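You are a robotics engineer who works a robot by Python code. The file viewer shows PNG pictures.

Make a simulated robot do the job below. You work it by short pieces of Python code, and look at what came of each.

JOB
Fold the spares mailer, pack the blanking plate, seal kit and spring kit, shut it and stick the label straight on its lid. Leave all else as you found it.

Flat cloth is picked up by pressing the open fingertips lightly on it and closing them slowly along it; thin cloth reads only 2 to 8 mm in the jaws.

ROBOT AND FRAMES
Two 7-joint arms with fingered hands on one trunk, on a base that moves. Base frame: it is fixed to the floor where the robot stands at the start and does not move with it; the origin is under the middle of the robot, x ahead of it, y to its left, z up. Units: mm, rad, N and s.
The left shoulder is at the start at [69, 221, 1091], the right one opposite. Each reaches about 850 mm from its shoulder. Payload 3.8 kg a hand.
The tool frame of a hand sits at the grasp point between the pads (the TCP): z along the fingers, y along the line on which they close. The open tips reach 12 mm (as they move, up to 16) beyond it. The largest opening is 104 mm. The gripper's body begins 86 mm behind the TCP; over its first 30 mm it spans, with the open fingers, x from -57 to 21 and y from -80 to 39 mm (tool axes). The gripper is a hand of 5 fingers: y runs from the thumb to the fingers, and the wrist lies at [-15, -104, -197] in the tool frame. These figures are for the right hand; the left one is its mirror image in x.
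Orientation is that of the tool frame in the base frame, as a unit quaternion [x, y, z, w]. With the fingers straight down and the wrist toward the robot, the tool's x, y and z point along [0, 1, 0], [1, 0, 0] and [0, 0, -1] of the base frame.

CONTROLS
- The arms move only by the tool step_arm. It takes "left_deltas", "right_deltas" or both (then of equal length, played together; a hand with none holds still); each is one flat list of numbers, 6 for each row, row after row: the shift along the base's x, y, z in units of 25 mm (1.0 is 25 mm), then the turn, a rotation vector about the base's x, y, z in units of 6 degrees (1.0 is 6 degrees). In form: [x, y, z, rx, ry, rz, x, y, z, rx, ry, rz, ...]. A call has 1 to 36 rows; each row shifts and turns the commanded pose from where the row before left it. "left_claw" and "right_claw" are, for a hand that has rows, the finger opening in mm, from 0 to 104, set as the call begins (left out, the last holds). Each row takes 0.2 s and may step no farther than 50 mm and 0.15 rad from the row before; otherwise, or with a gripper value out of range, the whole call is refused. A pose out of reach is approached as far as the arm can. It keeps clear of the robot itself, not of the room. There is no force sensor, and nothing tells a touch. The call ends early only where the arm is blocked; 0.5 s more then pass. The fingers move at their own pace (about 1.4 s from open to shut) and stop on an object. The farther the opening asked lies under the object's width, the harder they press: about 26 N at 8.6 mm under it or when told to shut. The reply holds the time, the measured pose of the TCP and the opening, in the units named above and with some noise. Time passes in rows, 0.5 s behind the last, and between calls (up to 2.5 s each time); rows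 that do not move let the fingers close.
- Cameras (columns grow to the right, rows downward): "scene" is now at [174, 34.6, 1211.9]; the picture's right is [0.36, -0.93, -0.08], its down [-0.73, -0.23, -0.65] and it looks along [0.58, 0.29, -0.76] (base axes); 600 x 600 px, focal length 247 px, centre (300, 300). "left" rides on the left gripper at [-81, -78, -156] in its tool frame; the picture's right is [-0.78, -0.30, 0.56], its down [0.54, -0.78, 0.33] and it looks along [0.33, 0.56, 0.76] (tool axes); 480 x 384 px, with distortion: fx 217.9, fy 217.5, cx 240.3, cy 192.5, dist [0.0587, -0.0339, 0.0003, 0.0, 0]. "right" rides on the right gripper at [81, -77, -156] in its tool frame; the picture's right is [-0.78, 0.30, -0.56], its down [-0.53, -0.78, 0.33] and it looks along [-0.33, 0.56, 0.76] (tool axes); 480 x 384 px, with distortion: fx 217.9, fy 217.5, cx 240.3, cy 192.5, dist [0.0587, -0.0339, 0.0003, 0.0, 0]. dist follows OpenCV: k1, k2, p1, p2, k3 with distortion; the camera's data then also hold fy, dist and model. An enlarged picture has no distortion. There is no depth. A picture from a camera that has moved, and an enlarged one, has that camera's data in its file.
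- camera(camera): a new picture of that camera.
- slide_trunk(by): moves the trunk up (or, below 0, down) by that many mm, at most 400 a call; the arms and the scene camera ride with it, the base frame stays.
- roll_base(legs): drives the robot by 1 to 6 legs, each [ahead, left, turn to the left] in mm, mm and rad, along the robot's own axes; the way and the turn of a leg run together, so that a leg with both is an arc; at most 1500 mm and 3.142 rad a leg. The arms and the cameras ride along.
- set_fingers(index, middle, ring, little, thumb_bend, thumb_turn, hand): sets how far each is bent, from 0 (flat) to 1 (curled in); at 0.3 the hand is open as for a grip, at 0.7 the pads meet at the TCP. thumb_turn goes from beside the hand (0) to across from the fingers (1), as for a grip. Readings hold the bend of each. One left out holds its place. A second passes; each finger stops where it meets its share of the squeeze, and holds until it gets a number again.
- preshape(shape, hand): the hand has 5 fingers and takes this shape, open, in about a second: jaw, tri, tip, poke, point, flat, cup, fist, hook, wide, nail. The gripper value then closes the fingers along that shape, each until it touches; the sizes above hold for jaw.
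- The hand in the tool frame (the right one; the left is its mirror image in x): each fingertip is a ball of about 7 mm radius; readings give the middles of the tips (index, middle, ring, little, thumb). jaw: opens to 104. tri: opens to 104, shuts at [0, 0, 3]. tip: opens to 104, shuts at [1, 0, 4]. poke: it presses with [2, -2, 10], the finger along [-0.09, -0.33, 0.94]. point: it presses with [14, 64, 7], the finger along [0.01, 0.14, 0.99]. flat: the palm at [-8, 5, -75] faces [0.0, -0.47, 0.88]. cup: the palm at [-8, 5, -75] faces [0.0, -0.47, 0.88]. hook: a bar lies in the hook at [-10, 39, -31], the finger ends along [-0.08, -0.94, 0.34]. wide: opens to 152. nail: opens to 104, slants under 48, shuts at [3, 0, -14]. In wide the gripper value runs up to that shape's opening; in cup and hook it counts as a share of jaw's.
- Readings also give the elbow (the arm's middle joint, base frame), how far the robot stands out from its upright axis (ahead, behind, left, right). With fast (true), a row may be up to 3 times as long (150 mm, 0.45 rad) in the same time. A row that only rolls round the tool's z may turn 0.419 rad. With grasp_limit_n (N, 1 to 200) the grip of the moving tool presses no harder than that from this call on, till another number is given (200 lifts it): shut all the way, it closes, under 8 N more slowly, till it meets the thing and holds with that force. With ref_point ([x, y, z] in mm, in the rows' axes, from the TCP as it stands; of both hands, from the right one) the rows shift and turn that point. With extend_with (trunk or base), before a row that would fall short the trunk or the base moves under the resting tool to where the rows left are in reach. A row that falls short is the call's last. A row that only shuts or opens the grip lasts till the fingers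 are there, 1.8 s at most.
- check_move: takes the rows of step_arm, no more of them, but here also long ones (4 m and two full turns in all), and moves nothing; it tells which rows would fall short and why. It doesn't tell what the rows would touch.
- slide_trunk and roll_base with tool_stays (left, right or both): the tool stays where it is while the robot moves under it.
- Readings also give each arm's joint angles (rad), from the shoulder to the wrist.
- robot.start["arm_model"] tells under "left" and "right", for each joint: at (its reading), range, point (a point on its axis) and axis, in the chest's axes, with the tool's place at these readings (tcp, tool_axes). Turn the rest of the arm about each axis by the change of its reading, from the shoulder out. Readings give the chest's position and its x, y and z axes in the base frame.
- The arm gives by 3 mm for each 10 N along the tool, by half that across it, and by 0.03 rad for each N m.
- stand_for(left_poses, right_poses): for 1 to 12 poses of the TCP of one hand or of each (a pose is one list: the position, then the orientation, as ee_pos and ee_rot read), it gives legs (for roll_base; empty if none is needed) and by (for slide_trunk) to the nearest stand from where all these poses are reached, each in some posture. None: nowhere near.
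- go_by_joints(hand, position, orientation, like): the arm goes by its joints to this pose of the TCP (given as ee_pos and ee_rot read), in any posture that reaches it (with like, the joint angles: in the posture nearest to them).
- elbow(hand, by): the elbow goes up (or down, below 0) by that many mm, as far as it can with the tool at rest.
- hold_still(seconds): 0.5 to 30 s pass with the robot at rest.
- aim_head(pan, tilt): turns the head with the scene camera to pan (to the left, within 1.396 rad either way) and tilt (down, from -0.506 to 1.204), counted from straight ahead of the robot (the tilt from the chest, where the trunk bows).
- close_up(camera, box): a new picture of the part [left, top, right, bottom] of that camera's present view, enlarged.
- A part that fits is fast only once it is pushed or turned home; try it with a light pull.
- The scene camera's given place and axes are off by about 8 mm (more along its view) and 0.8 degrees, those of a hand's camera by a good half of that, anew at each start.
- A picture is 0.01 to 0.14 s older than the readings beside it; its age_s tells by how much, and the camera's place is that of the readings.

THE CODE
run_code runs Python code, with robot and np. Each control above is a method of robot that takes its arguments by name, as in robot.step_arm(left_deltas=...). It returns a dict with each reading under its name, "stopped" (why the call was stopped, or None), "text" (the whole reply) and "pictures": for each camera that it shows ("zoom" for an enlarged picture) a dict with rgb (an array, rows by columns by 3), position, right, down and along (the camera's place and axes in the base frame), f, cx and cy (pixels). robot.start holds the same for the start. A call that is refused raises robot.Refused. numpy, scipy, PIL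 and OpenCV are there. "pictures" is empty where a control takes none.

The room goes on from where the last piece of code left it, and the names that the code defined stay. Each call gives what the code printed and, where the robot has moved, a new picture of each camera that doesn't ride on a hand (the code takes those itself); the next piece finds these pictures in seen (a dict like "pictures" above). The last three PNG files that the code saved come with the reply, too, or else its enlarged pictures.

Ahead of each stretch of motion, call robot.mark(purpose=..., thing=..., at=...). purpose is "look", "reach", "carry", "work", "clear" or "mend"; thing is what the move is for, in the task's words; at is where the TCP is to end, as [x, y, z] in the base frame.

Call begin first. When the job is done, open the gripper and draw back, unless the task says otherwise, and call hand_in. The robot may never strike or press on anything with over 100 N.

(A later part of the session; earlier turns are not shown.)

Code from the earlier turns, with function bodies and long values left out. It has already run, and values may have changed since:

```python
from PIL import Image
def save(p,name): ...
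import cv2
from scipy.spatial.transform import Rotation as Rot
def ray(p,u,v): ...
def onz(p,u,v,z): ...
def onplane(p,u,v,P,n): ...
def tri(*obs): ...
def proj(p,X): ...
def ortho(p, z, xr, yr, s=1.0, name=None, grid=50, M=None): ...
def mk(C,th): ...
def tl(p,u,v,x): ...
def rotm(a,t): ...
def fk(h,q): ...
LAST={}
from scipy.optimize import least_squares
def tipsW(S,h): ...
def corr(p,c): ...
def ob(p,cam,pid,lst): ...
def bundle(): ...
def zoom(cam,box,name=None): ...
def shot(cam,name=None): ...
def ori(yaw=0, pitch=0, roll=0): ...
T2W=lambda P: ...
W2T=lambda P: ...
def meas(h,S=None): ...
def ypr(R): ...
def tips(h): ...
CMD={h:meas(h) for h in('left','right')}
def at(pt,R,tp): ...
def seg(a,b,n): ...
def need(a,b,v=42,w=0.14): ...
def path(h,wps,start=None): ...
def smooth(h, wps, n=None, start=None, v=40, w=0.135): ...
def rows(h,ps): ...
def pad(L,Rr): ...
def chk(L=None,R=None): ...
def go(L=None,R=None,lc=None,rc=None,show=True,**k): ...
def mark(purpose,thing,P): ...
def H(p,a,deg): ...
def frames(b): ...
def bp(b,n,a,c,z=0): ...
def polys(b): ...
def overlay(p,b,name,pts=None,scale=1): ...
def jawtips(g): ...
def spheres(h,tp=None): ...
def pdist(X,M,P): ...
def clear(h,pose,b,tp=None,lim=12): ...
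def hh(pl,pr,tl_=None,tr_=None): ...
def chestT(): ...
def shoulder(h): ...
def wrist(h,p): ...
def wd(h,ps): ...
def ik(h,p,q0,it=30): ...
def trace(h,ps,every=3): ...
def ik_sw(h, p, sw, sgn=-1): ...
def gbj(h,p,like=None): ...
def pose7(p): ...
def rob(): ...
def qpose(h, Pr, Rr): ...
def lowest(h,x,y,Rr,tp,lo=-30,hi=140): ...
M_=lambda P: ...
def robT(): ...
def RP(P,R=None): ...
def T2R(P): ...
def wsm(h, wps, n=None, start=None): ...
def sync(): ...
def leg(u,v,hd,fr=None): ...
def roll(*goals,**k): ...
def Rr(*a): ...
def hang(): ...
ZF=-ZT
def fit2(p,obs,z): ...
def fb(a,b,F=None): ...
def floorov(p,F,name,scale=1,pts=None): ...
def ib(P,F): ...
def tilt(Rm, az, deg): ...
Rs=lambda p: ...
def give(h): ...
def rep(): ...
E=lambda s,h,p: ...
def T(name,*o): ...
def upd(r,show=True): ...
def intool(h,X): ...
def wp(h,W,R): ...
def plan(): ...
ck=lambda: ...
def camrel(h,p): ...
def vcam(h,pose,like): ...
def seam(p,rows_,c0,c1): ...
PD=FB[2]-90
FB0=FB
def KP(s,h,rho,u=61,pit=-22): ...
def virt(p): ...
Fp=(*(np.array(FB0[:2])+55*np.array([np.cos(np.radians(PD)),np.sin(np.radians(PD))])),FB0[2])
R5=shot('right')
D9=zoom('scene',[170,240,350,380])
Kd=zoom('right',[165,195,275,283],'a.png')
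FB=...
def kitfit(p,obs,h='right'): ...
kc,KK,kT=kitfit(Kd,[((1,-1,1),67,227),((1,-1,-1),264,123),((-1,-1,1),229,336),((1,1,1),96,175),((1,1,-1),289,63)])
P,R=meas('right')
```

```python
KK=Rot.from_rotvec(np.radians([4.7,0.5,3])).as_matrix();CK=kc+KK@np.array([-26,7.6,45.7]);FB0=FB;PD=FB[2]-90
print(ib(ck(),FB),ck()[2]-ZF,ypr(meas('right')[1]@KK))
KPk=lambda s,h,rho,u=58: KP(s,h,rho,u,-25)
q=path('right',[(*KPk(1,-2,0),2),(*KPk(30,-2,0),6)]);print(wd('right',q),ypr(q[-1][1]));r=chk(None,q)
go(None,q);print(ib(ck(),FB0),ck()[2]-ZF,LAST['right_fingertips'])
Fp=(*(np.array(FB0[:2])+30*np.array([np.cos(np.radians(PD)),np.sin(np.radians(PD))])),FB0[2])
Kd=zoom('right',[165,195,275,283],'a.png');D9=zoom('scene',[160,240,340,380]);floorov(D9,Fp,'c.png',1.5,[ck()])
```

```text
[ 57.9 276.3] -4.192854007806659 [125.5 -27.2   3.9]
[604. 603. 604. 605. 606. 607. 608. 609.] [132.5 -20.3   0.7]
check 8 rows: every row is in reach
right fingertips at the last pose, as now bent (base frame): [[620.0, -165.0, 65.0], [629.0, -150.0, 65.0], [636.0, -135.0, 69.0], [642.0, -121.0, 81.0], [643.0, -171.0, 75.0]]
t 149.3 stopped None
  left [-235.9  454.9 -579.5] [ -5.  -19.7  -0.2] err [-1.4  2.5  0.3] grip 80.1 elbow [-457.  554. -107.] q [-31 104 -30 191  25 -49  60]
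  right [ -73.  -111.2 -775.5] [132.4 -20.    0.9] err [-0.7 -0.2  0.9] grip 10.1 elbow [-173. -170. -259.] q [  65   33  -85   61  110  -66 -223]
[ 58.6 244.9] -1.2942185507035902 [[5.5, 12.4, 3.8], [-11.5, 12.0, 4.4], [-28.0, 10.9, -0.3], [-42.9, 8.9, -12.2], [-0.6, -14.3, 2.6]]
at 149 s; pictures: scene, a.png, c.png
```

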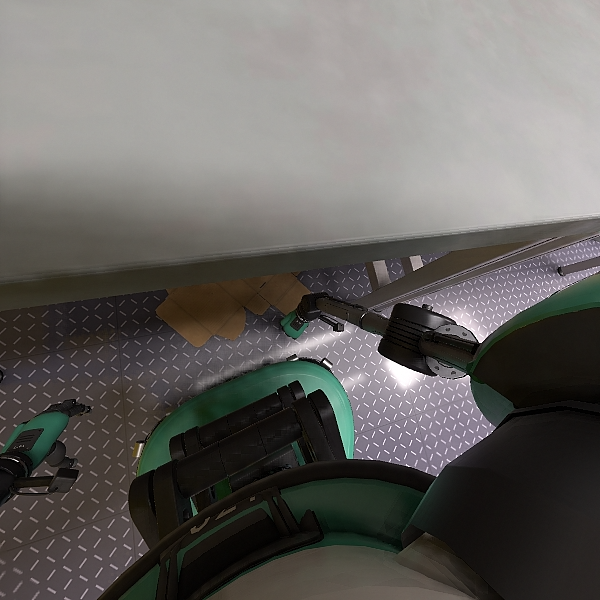

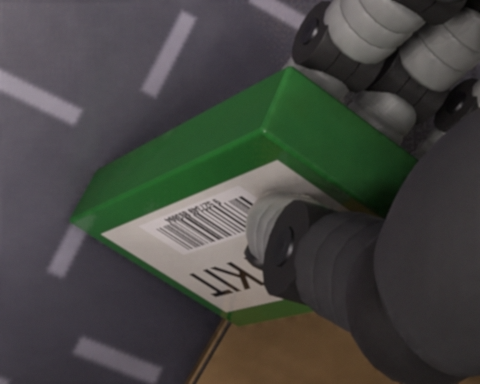

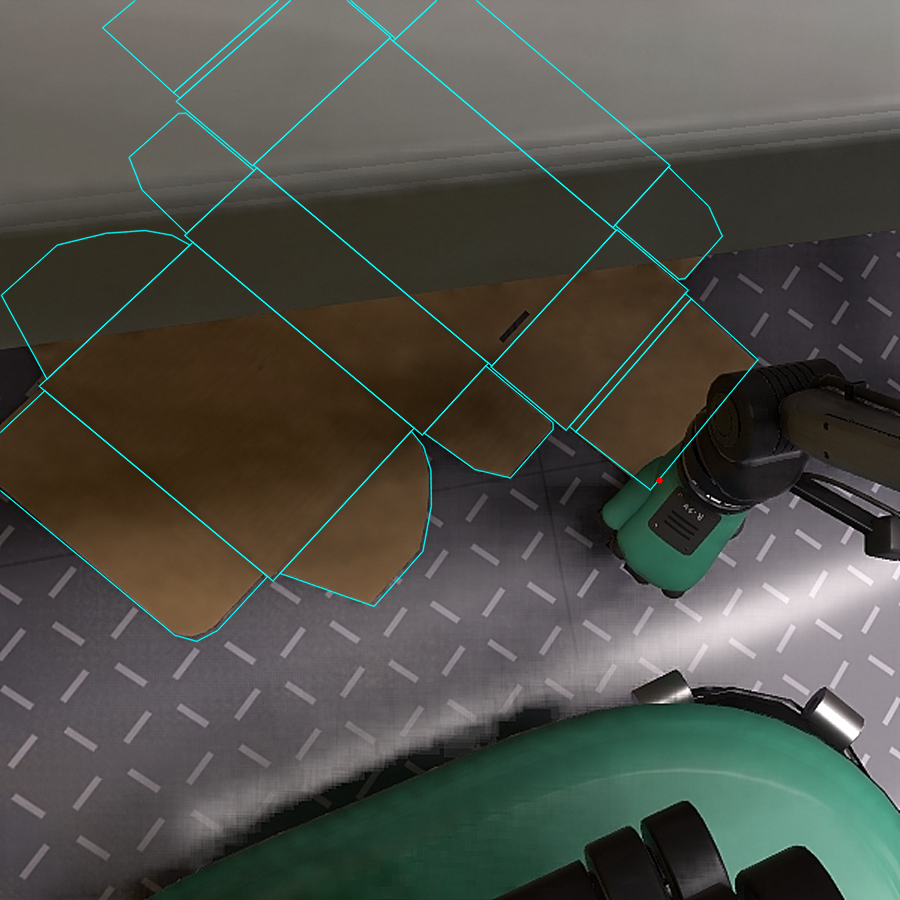

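```python
def blankfit_scene(F0,box=[160,250,330,370],name='c.png',z=2.7):
    # refine the blank's pose on the floor from the brown region in the scene picture
    p=zoom('scene',box);im=np.asarray(p['rgb']).astype(float);g=cv2.GaussianBlur((im[...,0]-im[...,2])/(im[...,0]+im[...,2]+20),(0,0),1.0)
    from scipy.ndimage import map_coordinates
    segs=[((368,70),(368,-40),(1,0)),((305,102.5),(345,102.5),(0,1)),((222,173.5),(262,173.5),(0,1)),((270,168),(289,116),(.94,.34)),((88,186.5),(128,186.5),(0,1)),((72.5,208),(71.5,240),(1,0)),((-72.5,208),(-70.5,262),(-1,0))]
    pts=[];
    for a,b,n in segs:
        for t in np.linspace(0,1,6):
            c=np.array(a)*(1-t)+np.array(b)*t;ss=np.arange(-9,9.01,.25);Q=np.array([[*fb(*(c+s*np.array(n)),F0),ZF+z] for s in ss]);uv=proj(p,T2W(Q))-.5
            v=map_coordinates(g,[uv[:,1],uv[:,0]],order=1);d=-(v[4:]-v[:-4]);i=d.argmax()
            if d[i]>.05 and v[0]>.15: pts.append((c,np.array(n),Q[i+2,:2]))
    s=least_squares(lambda F:[(ib(Q,F)-c)@n for c,n,Q in pts],F0,loss='soft_l1',f_scale=.5);F=tuple(s.x);print('blank',np.round(F,1),len(pts),np.median(np.abs(s.fun)).round(2),'far corner',fb(-70,-274,F))
    floorov(p,F,name,1.5);return F
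FB=blankfit_scene(Fp)
go(None,path('right',[(*KPk(42,-2,0),4)]),show=False);print(ib(ck(),FB0),ck()[2]-ZF,LAST['right_fingertips'])
FB=blankfit_scene((FB[0]+5,FB[1]+4,FB[2]));Kd=zoom('right',[165,195,275,283],'a.png')
```

```text
blank [220.6  17.2 128.6] 42 0.38 far corner [478.3 133.6]
[ 59.6 233.1] -1.5603444345770185 [[7.8, 12.5, 3.7], [-11.5, 12.0, 4.4], [-28.0, 10.9, -0.3], [-42.9, 8.9, -12.2], [-0.6, -14.3, 2.6]]
blank [229.3  23.7 129. ] 42 0.4 far corner [486.3 141.7]
at 151 s; pictures: scene, c.png, a.png
```

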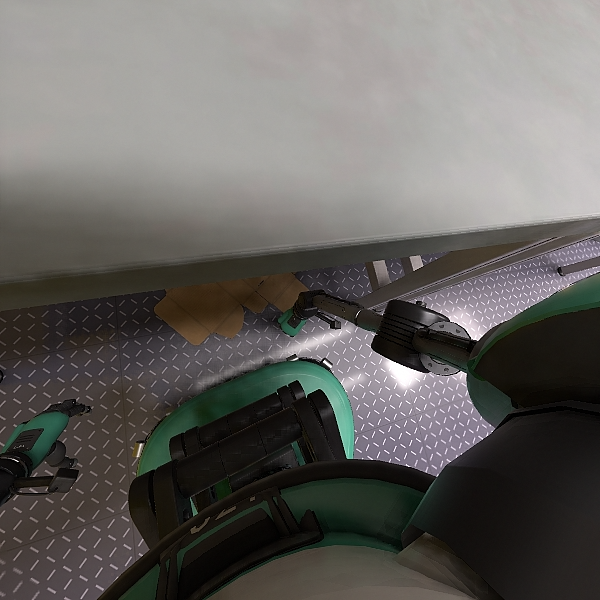

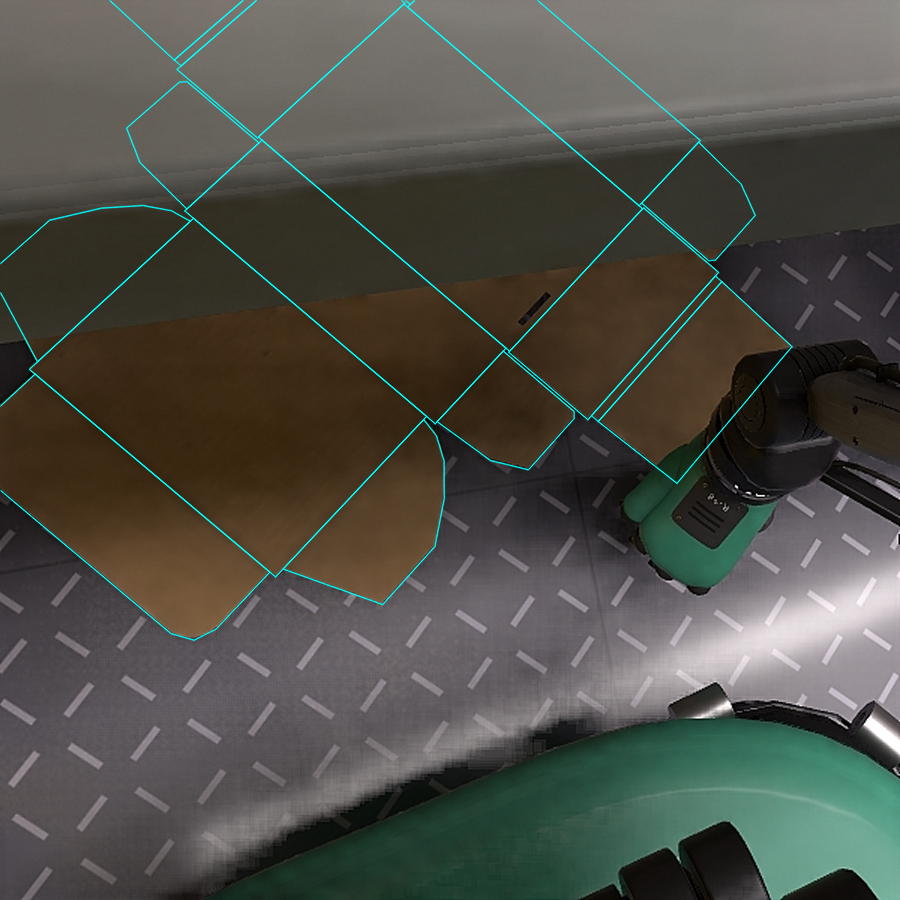

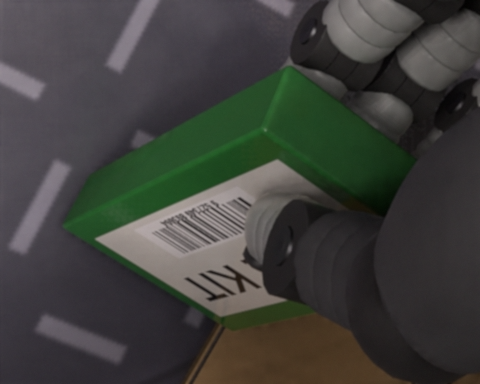

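```python
import inspect
p=shot('scene','a.png')
p2=shot('right','b.png')
F=blankfit_scene(FB)
print(meas('right')[0],ypr(meas('right')[1]),ck())
print(LAST)
```

```text
blank [229.4  23.8 129. ] 42 0.39 far corner [486.4 141.8]
[ -64.7 -102.6 -775.9] [132.3 -20.2   0.9] [ -20.6 -102.5 -851.1]
{'stopped': None, 't': 150.6, 'left_ee_pos': [294.5, 317.5, 269.9], 'left_ee_rot': [0.607, 0.776, -0.136, -0.104], 'left_grip_width': 80.1, 'left_shape': 'jaw', 'left_bend': [0.39, 0.39, 0.39, 0.4, 0.39, 0.99], 'left_fingertips': [[-6.0, 46.5, 4.3], [11.2, 47.3, 3.9], [28.8, 46.5, 0.9], [42.7, 48.1, -15.1], [0.4, -48.5, 3.3]], 'left_joint angles': [-0.314, 1.044, -0.298, 1.906, 0.246, -0.487, 0.604], 'left_elbow': [52.9, 339.7, 742.7], 'right_ee_pos': [637.2, -154.4, 73.6], 'right_ee_rot': [-0.5, 0.848, -0.155, 0.083], 'right_grip_width': 9.3, 'right_shape': 'jaw', 'right_bend': [0.66, 0.66, 0.67, 0.7, 0.66, 1.0], 'right_fingertips': [[7.8, 12.5, 3.7], [-11.5, 12.0, 4.4], [-28.0, 10.9, -0.3], [-42.9, 8.9, -12.2], [-0.6, -14.3, 2.6]], 'right_joint angles': [0.675, 0.3, -0.848, 0.562, 1.101, -0.668, -2.236], 'right_elbow': [560.0, -241.1, 587.3], 'trunk travel left (down, up)': [-1.0, 456.0], 'robot x, y, heading': [236.4, -94.9, 0.512], 'stands out': [400.0, 349.0, 547.0, 357.0], 'chest position': [338.8, -36.0, 890.8], 'chest axes': [[0.7506, 0.4185, -0.5113], [-0.487, 0.8734, -0.0002], [0.4465, 0.2492, 0.8594]], 'head pan, tilt': [-0.452, 0.85], 'arm_model': {'left': {'at': [-0.09948, 0.90356, 1.13307, 2.17259, 1.30149, -1.8319, -0.01798], 'range': [[-1.15192, 2.96706], [-0.40143, 2.56563], [-2.56563, 2.56563], [0.03491, 2.51327], [-2.86234, 2.86234], [-2.00713, 2.00713], [-3.00197, 3.00197]], 'point': [[39.7, 151.9, 0.2], [39.7, 220.9, 0.2], [34.3, 289.8, -53.7], [36.3, 466.9, -159.9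], [89.3, 497.3, -69.5], [187.6, 501.1, 130.7], [229.0, 501.1, 94.5]], 'axis': [[0.0, -1.0, -0.0001], [0.9951, 0.0, -0.0991], [0.0613, -0.7856, 0.6157], [0.8683, -0.2622, -0.4211], [-0.4405, -0.0172, -0.8976], [0.0111, -0.9998, 0.0137], [-0.7535, 0.0006, 0.6574]], 'slides': [False, False, False, False, False, False, False], 'tcp': [330.4, 486.0, -40.8], 'tool_axes': [[0.0007, 1.0, -0.0002], [0.9785, -0.0006, 0.2062], [0.2062, -0.0003, -0.9785]]}, 'right': {'at': [1.78146, 0.15167, -1.20079, 1.85319, -2.15147, 1.94116, -1.67377], 'range': [[-1.15192, 2.96706], [-0.40143, 2.56563], [-2.56563, 2.56563], [0.03491, 2.51327], [-2.86234, 2.86234], [-2.00713, 2.00713], [-3.00197, 3.00197]], 'point': [[39.7, -152.2, 0.2], [39.7, -221.3, 0.2], [124.4, -234.5, 18.3], [323.8, -238.1, 71.9], [329.8, -137.5, 113.6], [283.0, 69.3, 182.8], [324.4, 69.3, 146.6]], 'axis': [[0.0, -1.0, -0.0001], [0.2093, 0.0001, -0.9778], [0.9666, -0.1512, 0.2069], [-0.2486, -0.3576, 0.9002], [-0.2098, 0.9272, 0.3104], [-0.6543, 0.1028, -0.7492], [0.7532, 0.0003, -0.6578]], 'slides': [False, False, False, False, False, False, False], 'tcp': [425.8, 84.3, 11.3], 'tool_axes': [[-0.0002, 1.0, 0.0002], [0.9786, 0.0001, 0.2057], [0.2057, 0.0003, -0.9786]]}}, "left joints allow a turn about the tool's z of": [0.175, -2.618], "right joints allow a turn about the tool's z of": [1.396, -0.349], 'stopped in row 9 (right hand)': 'the arm was blocked; the commanded pose is now the measured one', 'stopped in row 6 (left hand)': 'the arm was blocked; the commanded pose is now the measured one', 'left hand out of reach, approached as far as the arm can': "row 3 (row 3: the arm would meet the robot's body; short by 4.0 mm and 0.0 rad)"}
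at 151 s; pictures: a.png, b.png, c.png
```

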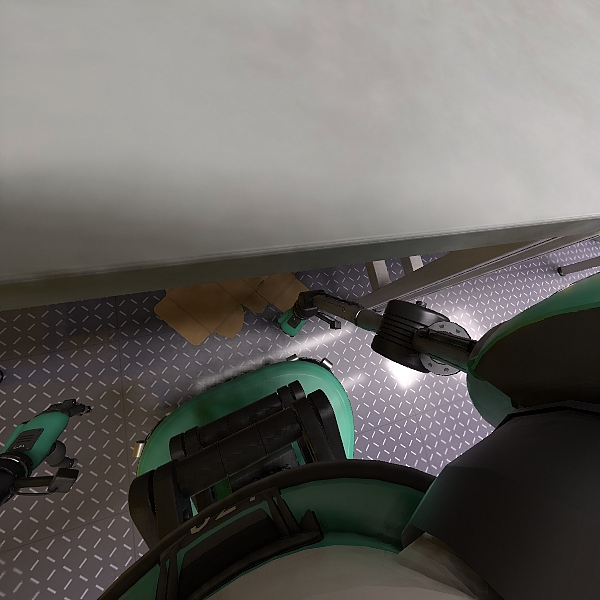

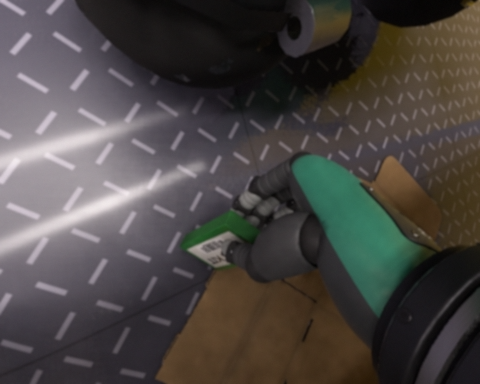

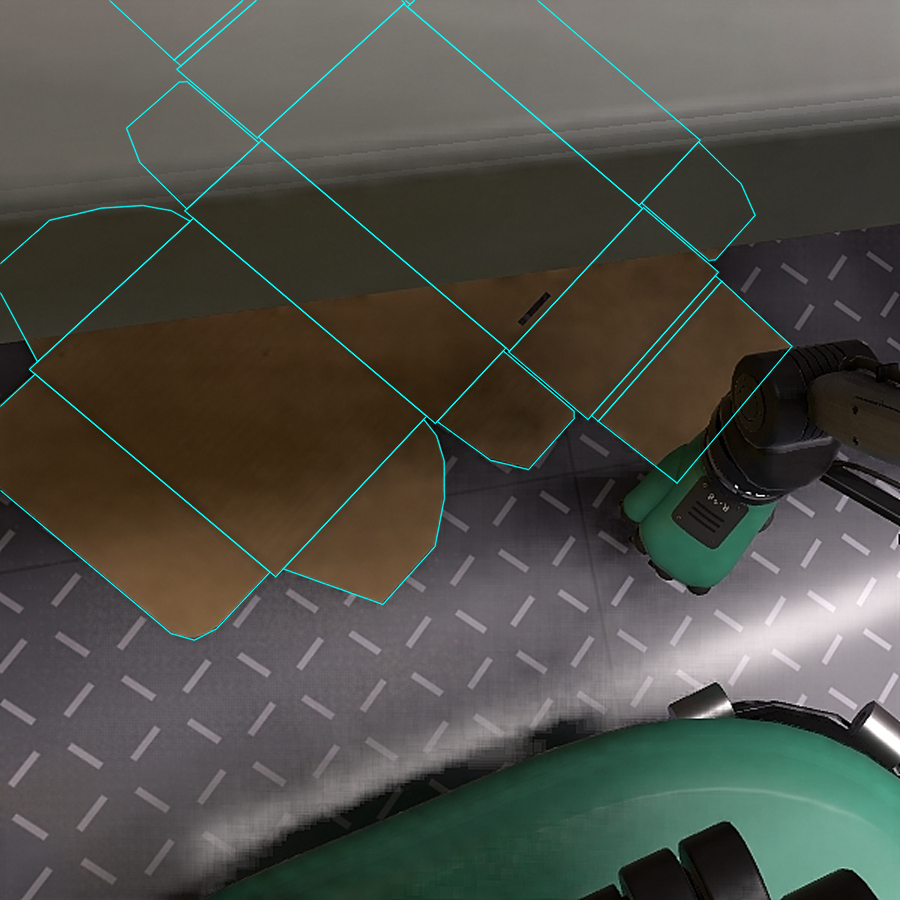

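```python
p=shot('left','a.png')
floorov(p,F,'b.png',2)
print(CK,PD,KK.round(2))
```

```text
[-34.   -1.7  80.2] 39.293927535106775 [[ 1.  -0.1  0. ]
 [ 0.1  1.  -0.1]
 [-0.   0.1  1. ]]
at 151 s; pictures: a.png, b.png
```

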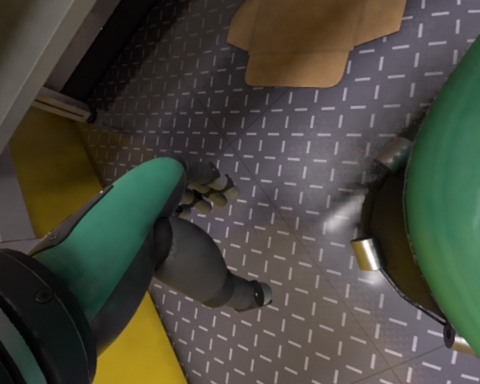

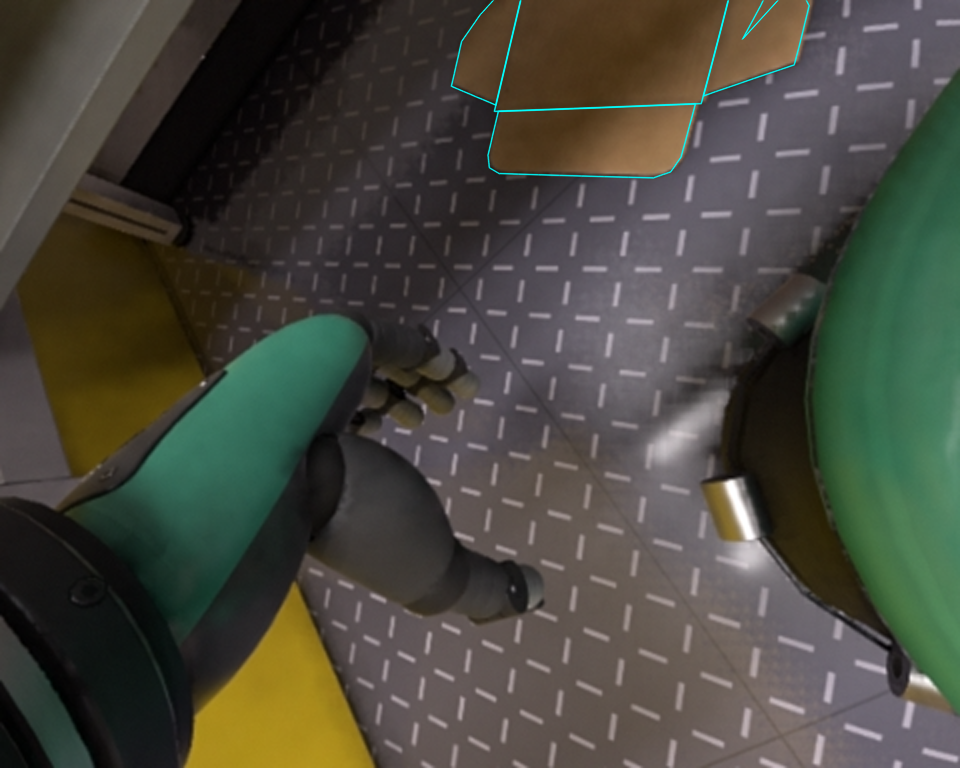

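```python
p=zoom('left',[60,0,220,128],'a.png')
im=np.asarray(p['rgb']).astype(float); im=(255*(im/255)**0.5).astype(np.uint8)
im=np.ascontiguousarray(im)
for u,c in [(450,(255,0,0)),(490,(0,255,0)),(530,(0,0,255))]:
    P=np.array([[u,v,ZF] for v in np.linspace(100,900,17)])
    for q in proj(p,T2W(P)): cv2.circle(im,tuple(np.round(q).astype(int).tolist()),2,c,-1)
Image.fromarray(im).save('a.png')
```

```text
at 151 s; pictures: a.png
```

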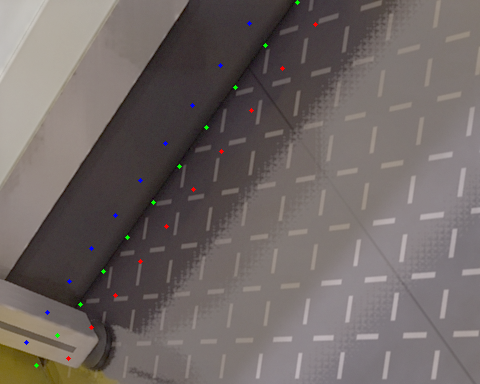

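```python
for s,h,rho in [(42,-2,0),(50,-2,1),(52,-2,2),(55,8,4),(59,30,10),(66,60,15),(92,110,25)]:
    P=KPk(s,h,rho);print(s,h,rho,wd('right',[P]),P[0].round(),wrist('right',P).round())
R=path('right',[(*KPk(50,-2,1),4)]);chk(R=R)
print(shoulder('right'))
```

```text
42 -2 0 [612.] [ -63. -103. -776.] [ -30. -113. -555.]
50 -2 1 [613.] [ -58.  -99. -777.] [ -28. -112. -556.]
52 -2 2 [613.] [ -57.  -99. -778.] [ -30. -114. -556.]
55 8 4 [603.] [ -57.  -99. -769.] [ -36. -118. -547.]
59 30 10 [581.] [ -59. -101. -752.] [ -56. -135. -531.]
66 60 15 [555.] [ -59. -100. -726.] [ -70. -146. -507.]
92 110 25 [523.] [ -46.  -90. -686.] [ -87. -160. -478.]
check 4 rows: every row is in reach
right fingertips at the last pose, as now bent (base frame): [[630.0, -150.0, 64.0], [639.0, -134.0, 64.0], [646.0, -119.0, 69.0], [652.0, -105.0, 81.0], [654.0, -156.0, 74.0]]
[-235.7 -105.6   21.2]
at 151 s; pictures: scene
```

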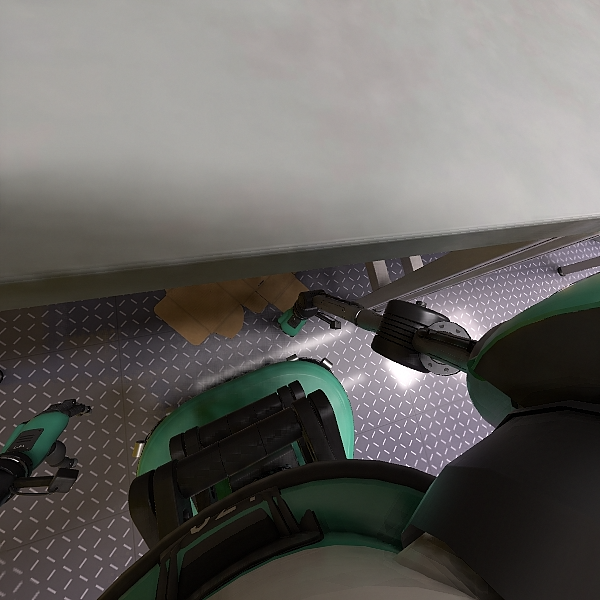

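```python
mark('mend','fallen mailer blank',KPk(50,-2,1)[0])
go(R=R)
F=blankfit_scene(F)
print(ib(ck(),F),ck())
p=zoom('right',[140,170,320,314],'a.png')
```

```text
t 151.9 stopped None
  left [-235.8  454.9 -579.5] [ -5.  -19.7  -0.2] err [-1.3  2.4  0.3] grip 80.1 elbow [-457.  554. -107.] q [-31 104 -30 191  25 -49  60]
  right [ -59.7  -99.9 -776.1] [132.2 -20.3   0.2] err [-1.9 -0.7  0.9] grip 10.9 elbow [-165. -156. -261.] q [  69   29  -84   55  110  -66 -225]
blank [233.7  27.2 129.1] 41 0.41 far corner [490.5 145.5]
[ 58.5 272.7] [ -14.9  -99.3 -850.9]
at 152 s; pictures: scene, c.png, a.png
```

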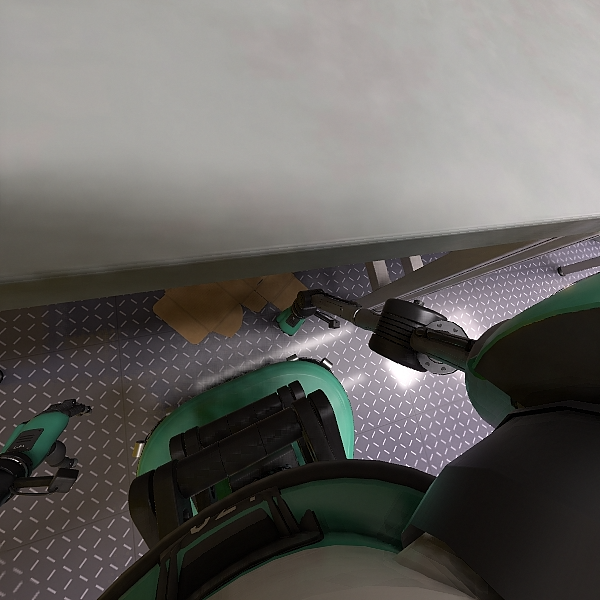

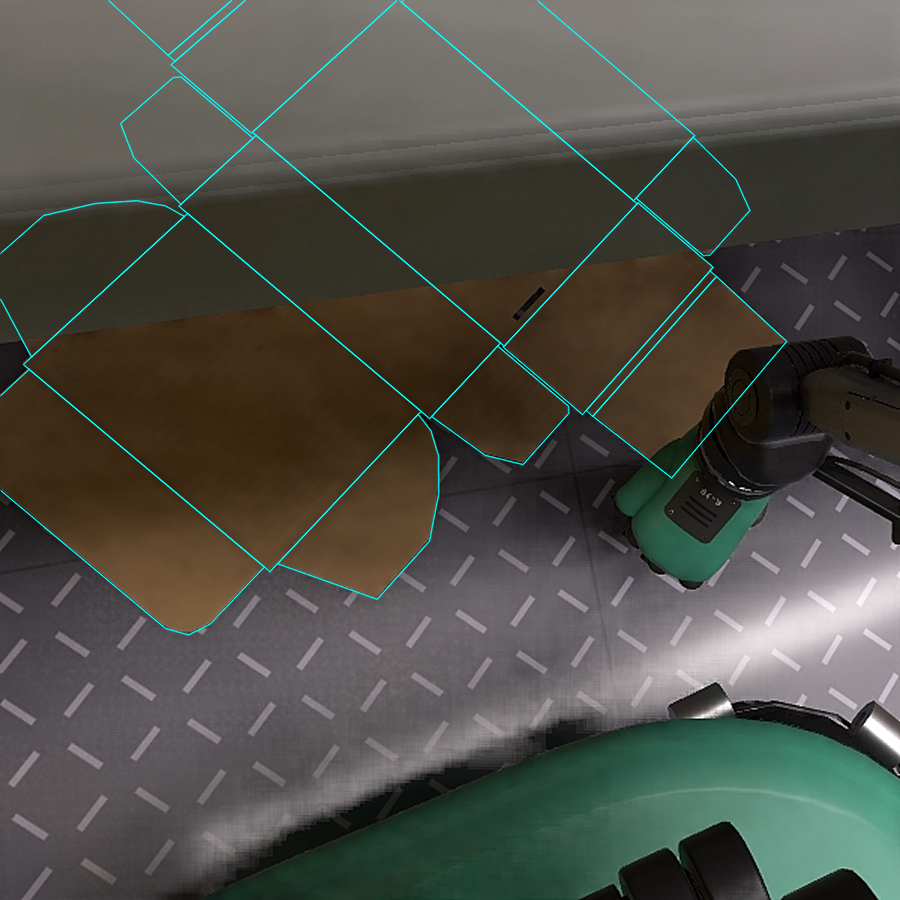

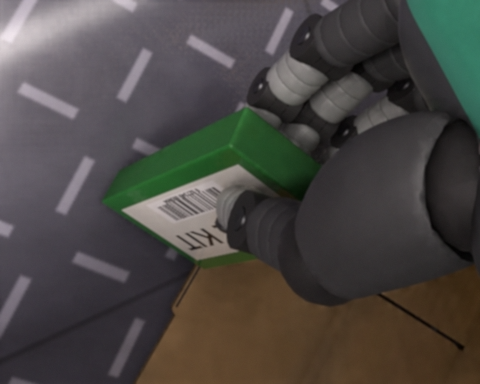

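```python
R=path('right',[(*KPk(56,-1,3),4)]);print(wd('right',R));chk(R=R)
go(R=R)
F=blankfit_scene(F)
print(ib(ck(),F),ck())
p=zoom('right',[140,170,320,314],'a.png')
```

```text
[613. 613. 612. 612.]
check 4 rows: every row is in reach
right fingertips at the last pose, as now bent (base frame): [[632.0, -146.0, 65.0], [642.0, -132.0, 65.0], [649.0, -118.0, 69.0], [653.0, -103.0, 82.0], [656.0, -153.0, 74.0]]
t 153.2 stopped None
  left [-235.8  454.9 -579.6] [ -5.  -19.7  -0.2] err [-1.3  2.4  0.2] grip 80.1 elbow [-457.  554. -107.] q [-31 104 -30 191  25 -49  60]
  right [ -56.   -98.  -777.3] [131.3 -20.5  -2.4] err [-0.8 -1.   0. ] grip 11.0 elbow [-169. -160. -258.] q [  66   30  -83   57  113  -63 -228]
blank [236.5  29.3 129.2] 42 0.43 far corner [493.  148.5]
[ 58.5 268.8] [  -8.7  -95.4 -850.5]
at 153 s; pictures: scene, c.png, a.png
```

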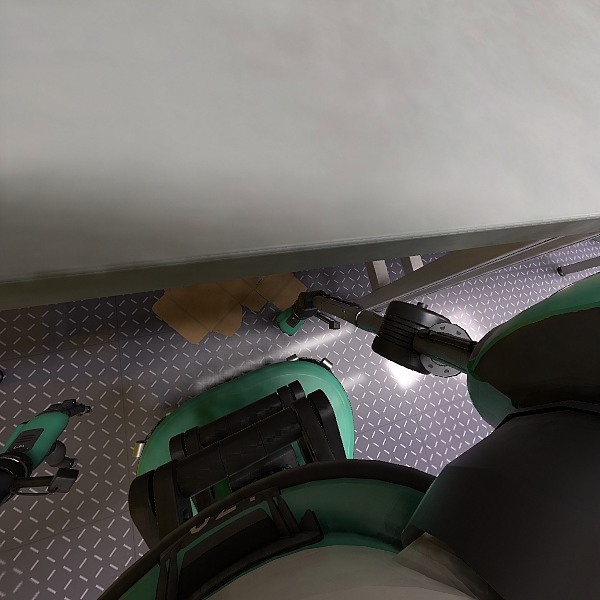

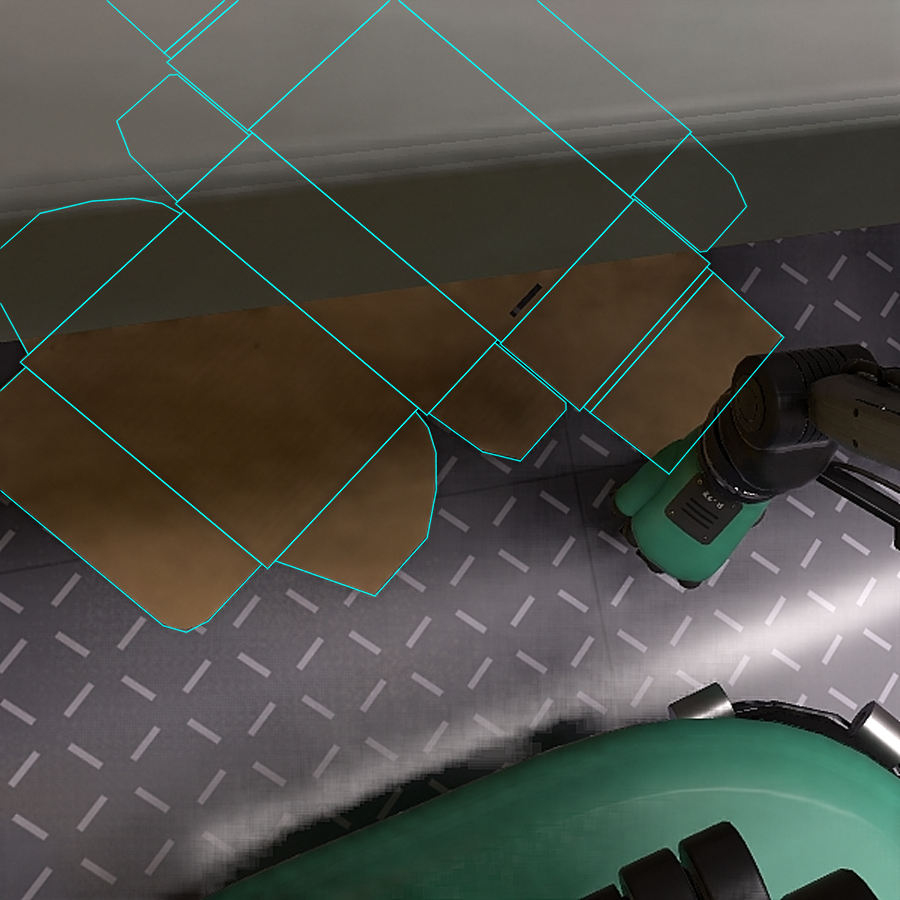

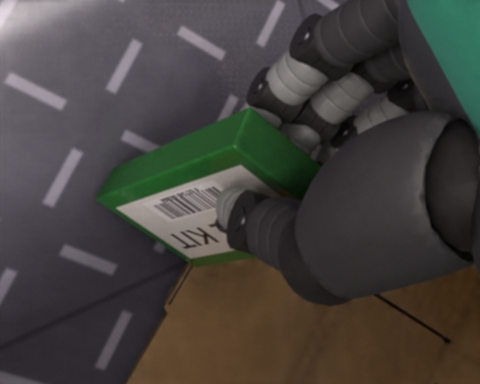

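```python
Image.fromarray(np.asarray(p['rgb'])).resize((1200,960),Image.BICUBIC).save('a.png')
c,K,Tk=kitfit(p,[((1,-1,1),98,201),((1,-1,-1),232,151),((1,1,-1),247,109),((-1,-1,1),190,267)])
P,Rm=meas('right')
for a,b in [(-1,-1),(-1,1),(1,-1),(1,1)]:
    X=P+Rm@(c+K@np.array([a*26,b*7.5,45.7]));print(a,b,ib(X,F),X[2]-ZF)
print('axis',Rm@K[:,2], np.degrees(np.arcsin((Rm@K[:,2])[:2]@[np.cos(np.radians(PD)),np.sin(np.radians(PD))])))
```

```text
kit [-6.4 -2.9 37. ] [4.1 5.2 5.7] T 15.8 [-1.6  0.3 -1.2 -1.2  1.8  0.8  1.5 -0.5 -0.9  2.9  0.8]
-1 -1 [ 43.5 274.9] 0.17677722352914316
-1 1 [ 57.1 273.9] -6.048553740115949
1 -1 [ 47.4 326.7] 0.49894498709750223
1 1 [ 61.1 325.7] -5.726385976547476
axis [ 0.2 -0.3 -0.9] -2.152511942589459
at 153 s; pictures: a.png
```

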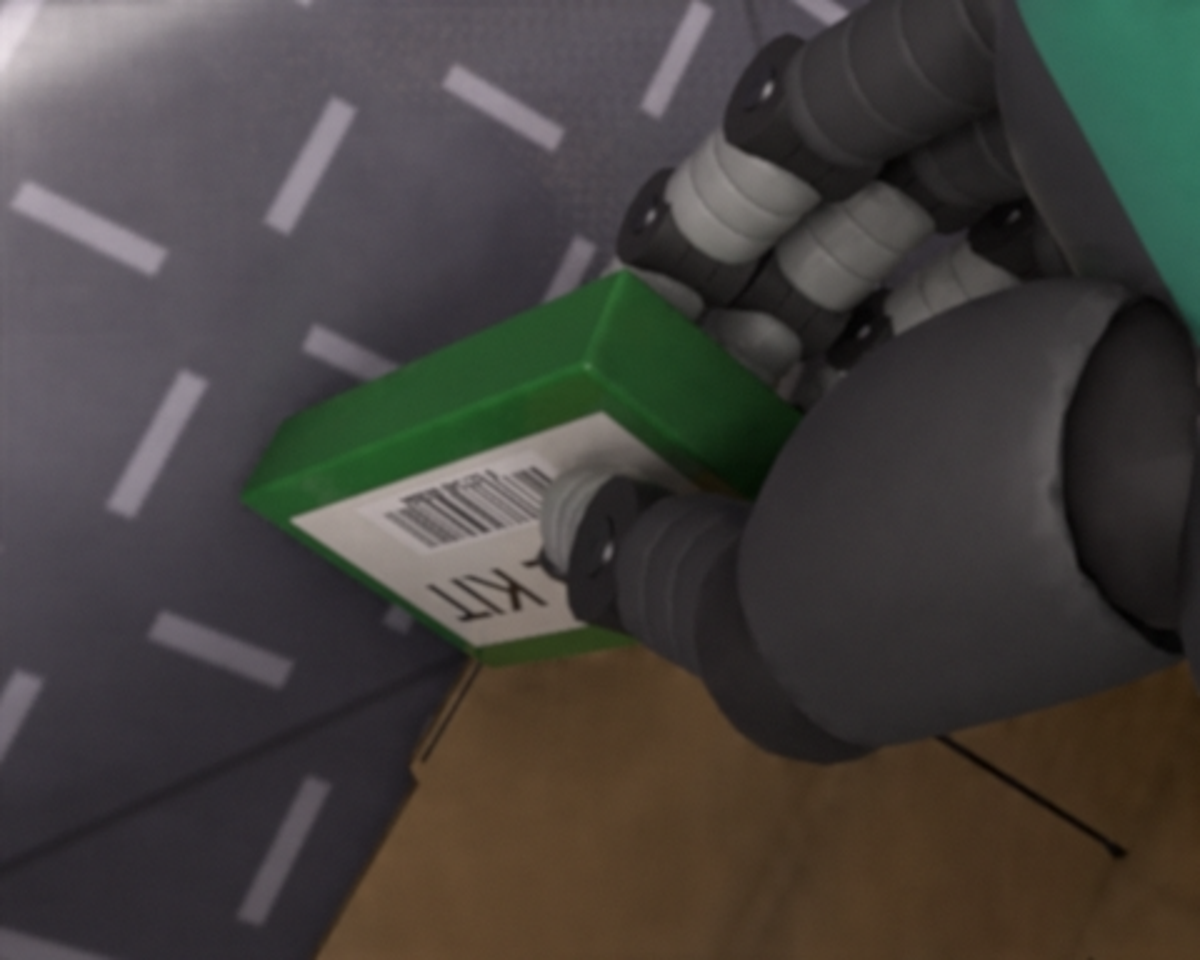

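```python
R=path('right',[(*KPk(59,1,5),2),(*KPk(62,6,7),3),(*KPk(66,16,10),4)]);print(wd('right',R));chk(R=R)
mark('mend','fallen mailer blank',R[-1][0])
go(R=R)
F1=blankfit_scene(F)
print(ib(ck(),F),ck())
p=zoom('right',[120,150,360,342],'a.png')
```

```text
[611. 610. 608. 606. 605. 602. 600. 598. 596.]
check 9 rows: every row is in reach
right fingertips at the last pose, as now bent (base frame): [[634.0, -144.0, 76.0], [643.0, -130.0, 78.0], [650.0, -117.0, 84.0], [654.0, -103.0, 98.0], [657.0, -152.0, 86.0]]
t 156.2 stopped None
  left [-235.8  454.9 -579.5] [ -5.  -19.7  -0.2] err [-1.3  2.4  0.3] grip 80.1 elbow [-457.  554. -107.] q [-31 104 -30 191  25 -49  60]
  right [ -54.1  -95.3 -765.7] [128.5 -20.5  -9.7] err [-0.   0.9 -0.1] grip 10.2 elbow [-193. -194. -254.] q [  55   40  -79   78  116  -56 -232]
blank [236.4  31.  129.1] 41 0.44 far corner [493.2 149.5]
[ 59.3 257.3] [  -0.3  -87.5 -833.8]
at 156 s; pictures: scene, c.png, a.png
```

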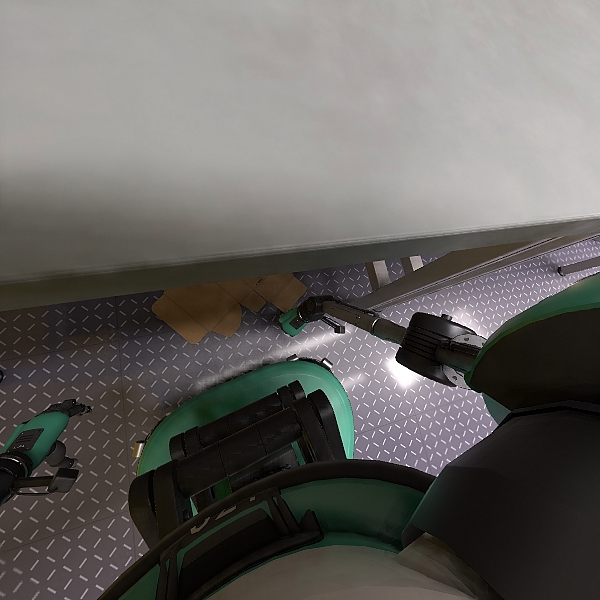

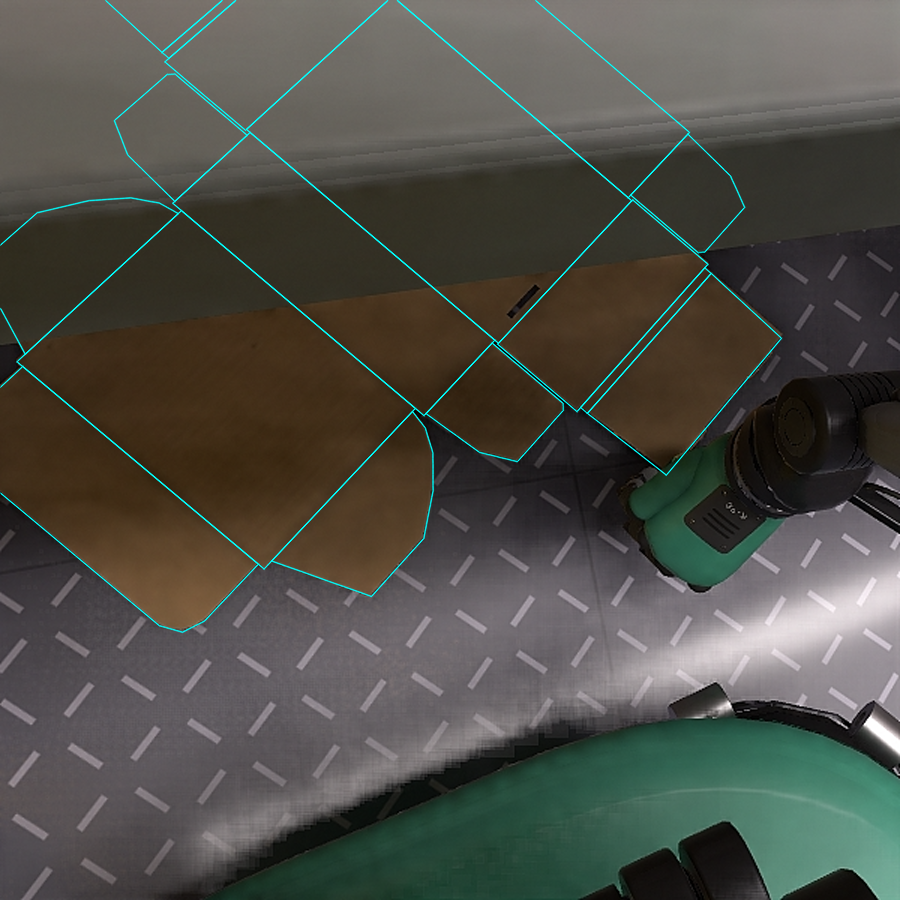

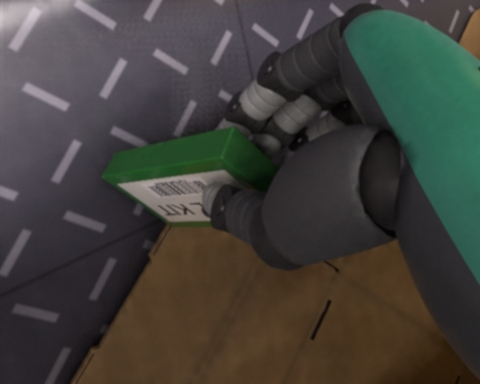

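```python
F=F1
pr=zoom('right',[120,190,320,384]);floorov(pr,F,'a.png',2)
ps=zoom('scene',[260,265,330,335]);floorov(ps,F,'b.png',1.5)
pk=zoom('right',[140,170,320,314]);Image.fromarray(np.asarray(pk['rgb'])).resize((1200,960),Image.BICUBIC).save('c.png')
```

```text
at 156 s; pictures: a.png, b.png, c.png
```

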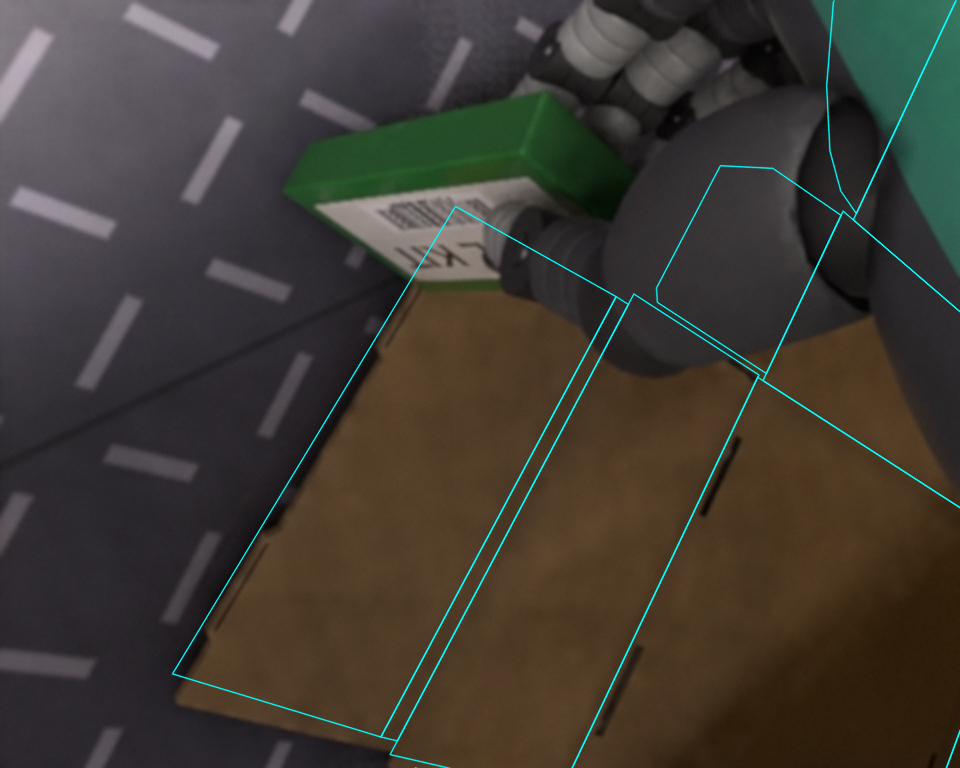

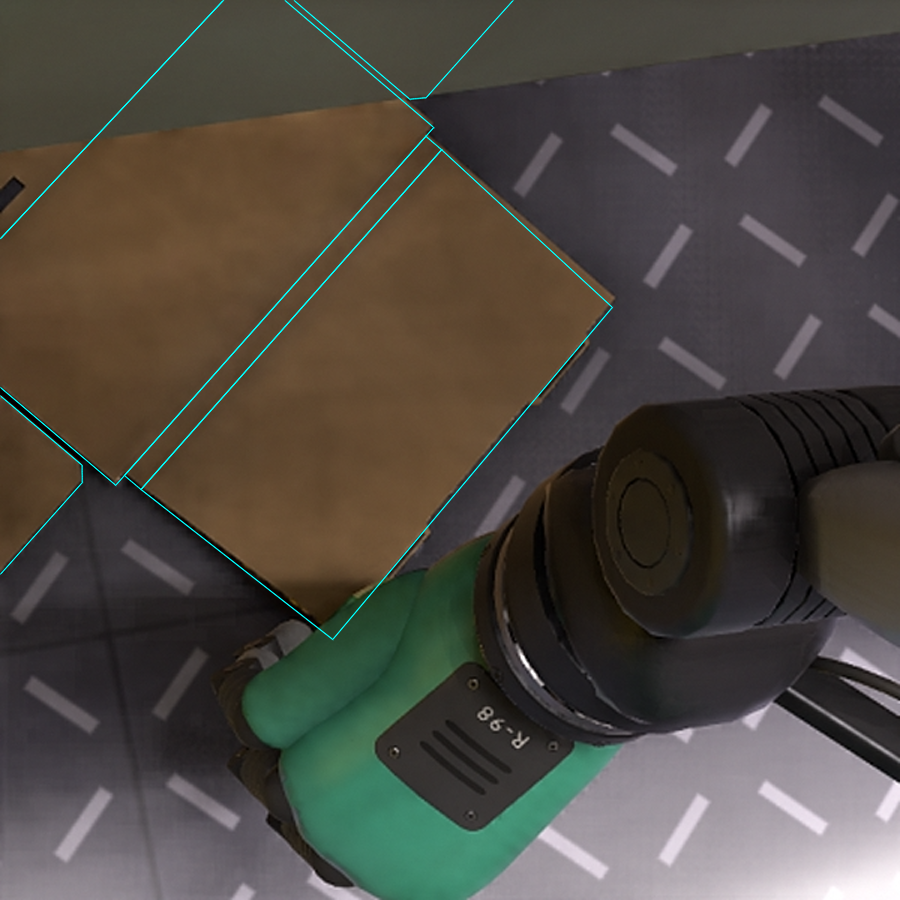

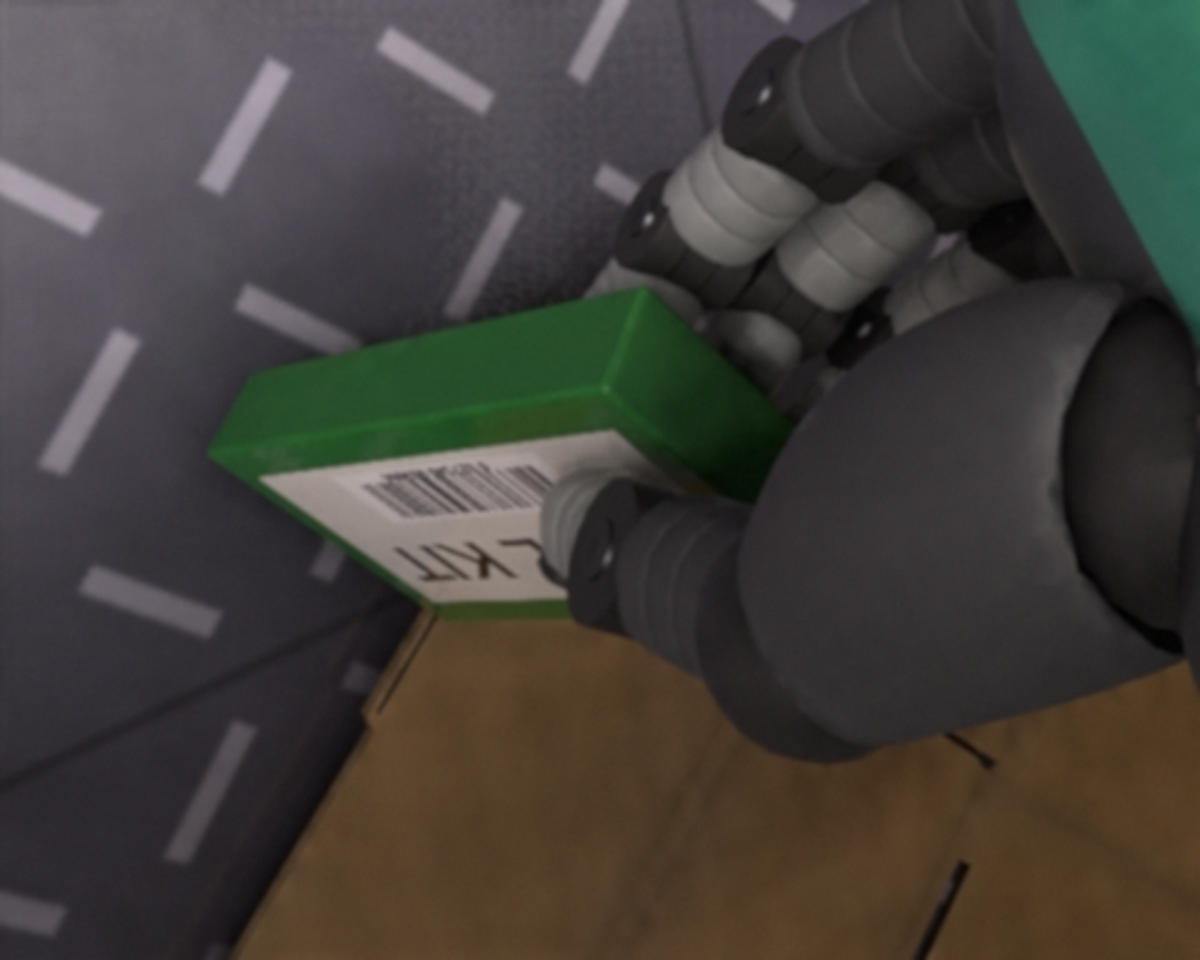

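```python
X=T('corner',(pr,176/2,701/2),(ps,615/1.5,297/1.5))
print(X)
X=np.array(X);print(ib(X,F),X[2]-ZF)
c,K,Tk=kitfit(pk,[((1,-1,1),209/2.5,457/2.5),((1,-1,-1),606/2.5,392/2.5),((1,1,-1),645/2.5,287/2.5),((1,1,1),250/2.5,377/2.5),((-1,-1,1),438/2.5,619/2.5)])
P,Rm=meas('right')
for a,b in [(-1,-1),(-1,1),(1,-1),(1,1)]:
    X=P+Rm@(c+K@np.array([a*26,b*7.5,45.7]));print(a,b,ib(X,F),X[2]-ZF)
print('axis',Rm@K[:,2], np.degrees(np.arcsin((Rm@K[:,2])[:2]@[np.cos(np.radians(PD)),np.sin(np.radians(PD))])))
```

```text
corner [  70.  -196.4 -840.9] [0.7, 0.7]
[  70.  -196.4 -840.9]
[-71.4 272.6] 8.637911401475094
kit [-1.8 -2.  36. ] [ 1.6 12.6  2.6] T 15.1 [-0.8  0.7 -0.2 -0.6  0.6 -0.3  1.   0.5 -0.1 -1.3 -1.7  2.6  0.1]
-1 -1 [ 45.2 274.5] 11.18286881960455
-1 1 [ 59.1 273.6] 5.583916214551209
1 -1 [ 49.1 326.3] 12.79411185240292
1 1 [ 63.  325.5] 7.195159247349579
axis [ 0.2 -0.3 -0.9] -3.3138785541037956
at 156 s; pictures: none, as the robot has not moved
```

```python
CK2=c+K@np.array([-26,5,45.7]);KK2=K.copy()
Pc,Rc=CMD['right'];X0=Pc+Rc@CK2;print(X0,ib(X0,F))
pd=np.array([np.cos(np.radians(PD)),np.sin(np.radians(PD)),0])
def K2(ds,dh,drho): return at(X0+pd*ds+[0,0,dh],tilt(Rc,PD,drho),CK2)
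R=path('right',[(*K2(2,10,4),3),(*K2(6,25,10),4)]);print(wd('right',R));chk(R=R)
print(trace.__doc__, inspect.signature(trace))
```

```text
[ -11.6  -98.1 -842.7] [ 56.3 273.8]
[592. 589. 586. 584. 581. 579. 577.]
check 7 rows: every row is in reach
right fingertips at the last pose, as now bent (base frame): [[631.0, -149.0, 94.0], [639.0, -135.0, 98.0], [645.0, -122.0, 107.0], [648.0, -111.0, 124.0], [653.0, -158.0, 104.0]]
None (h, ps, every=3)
at 156 s; pictures: scene
```

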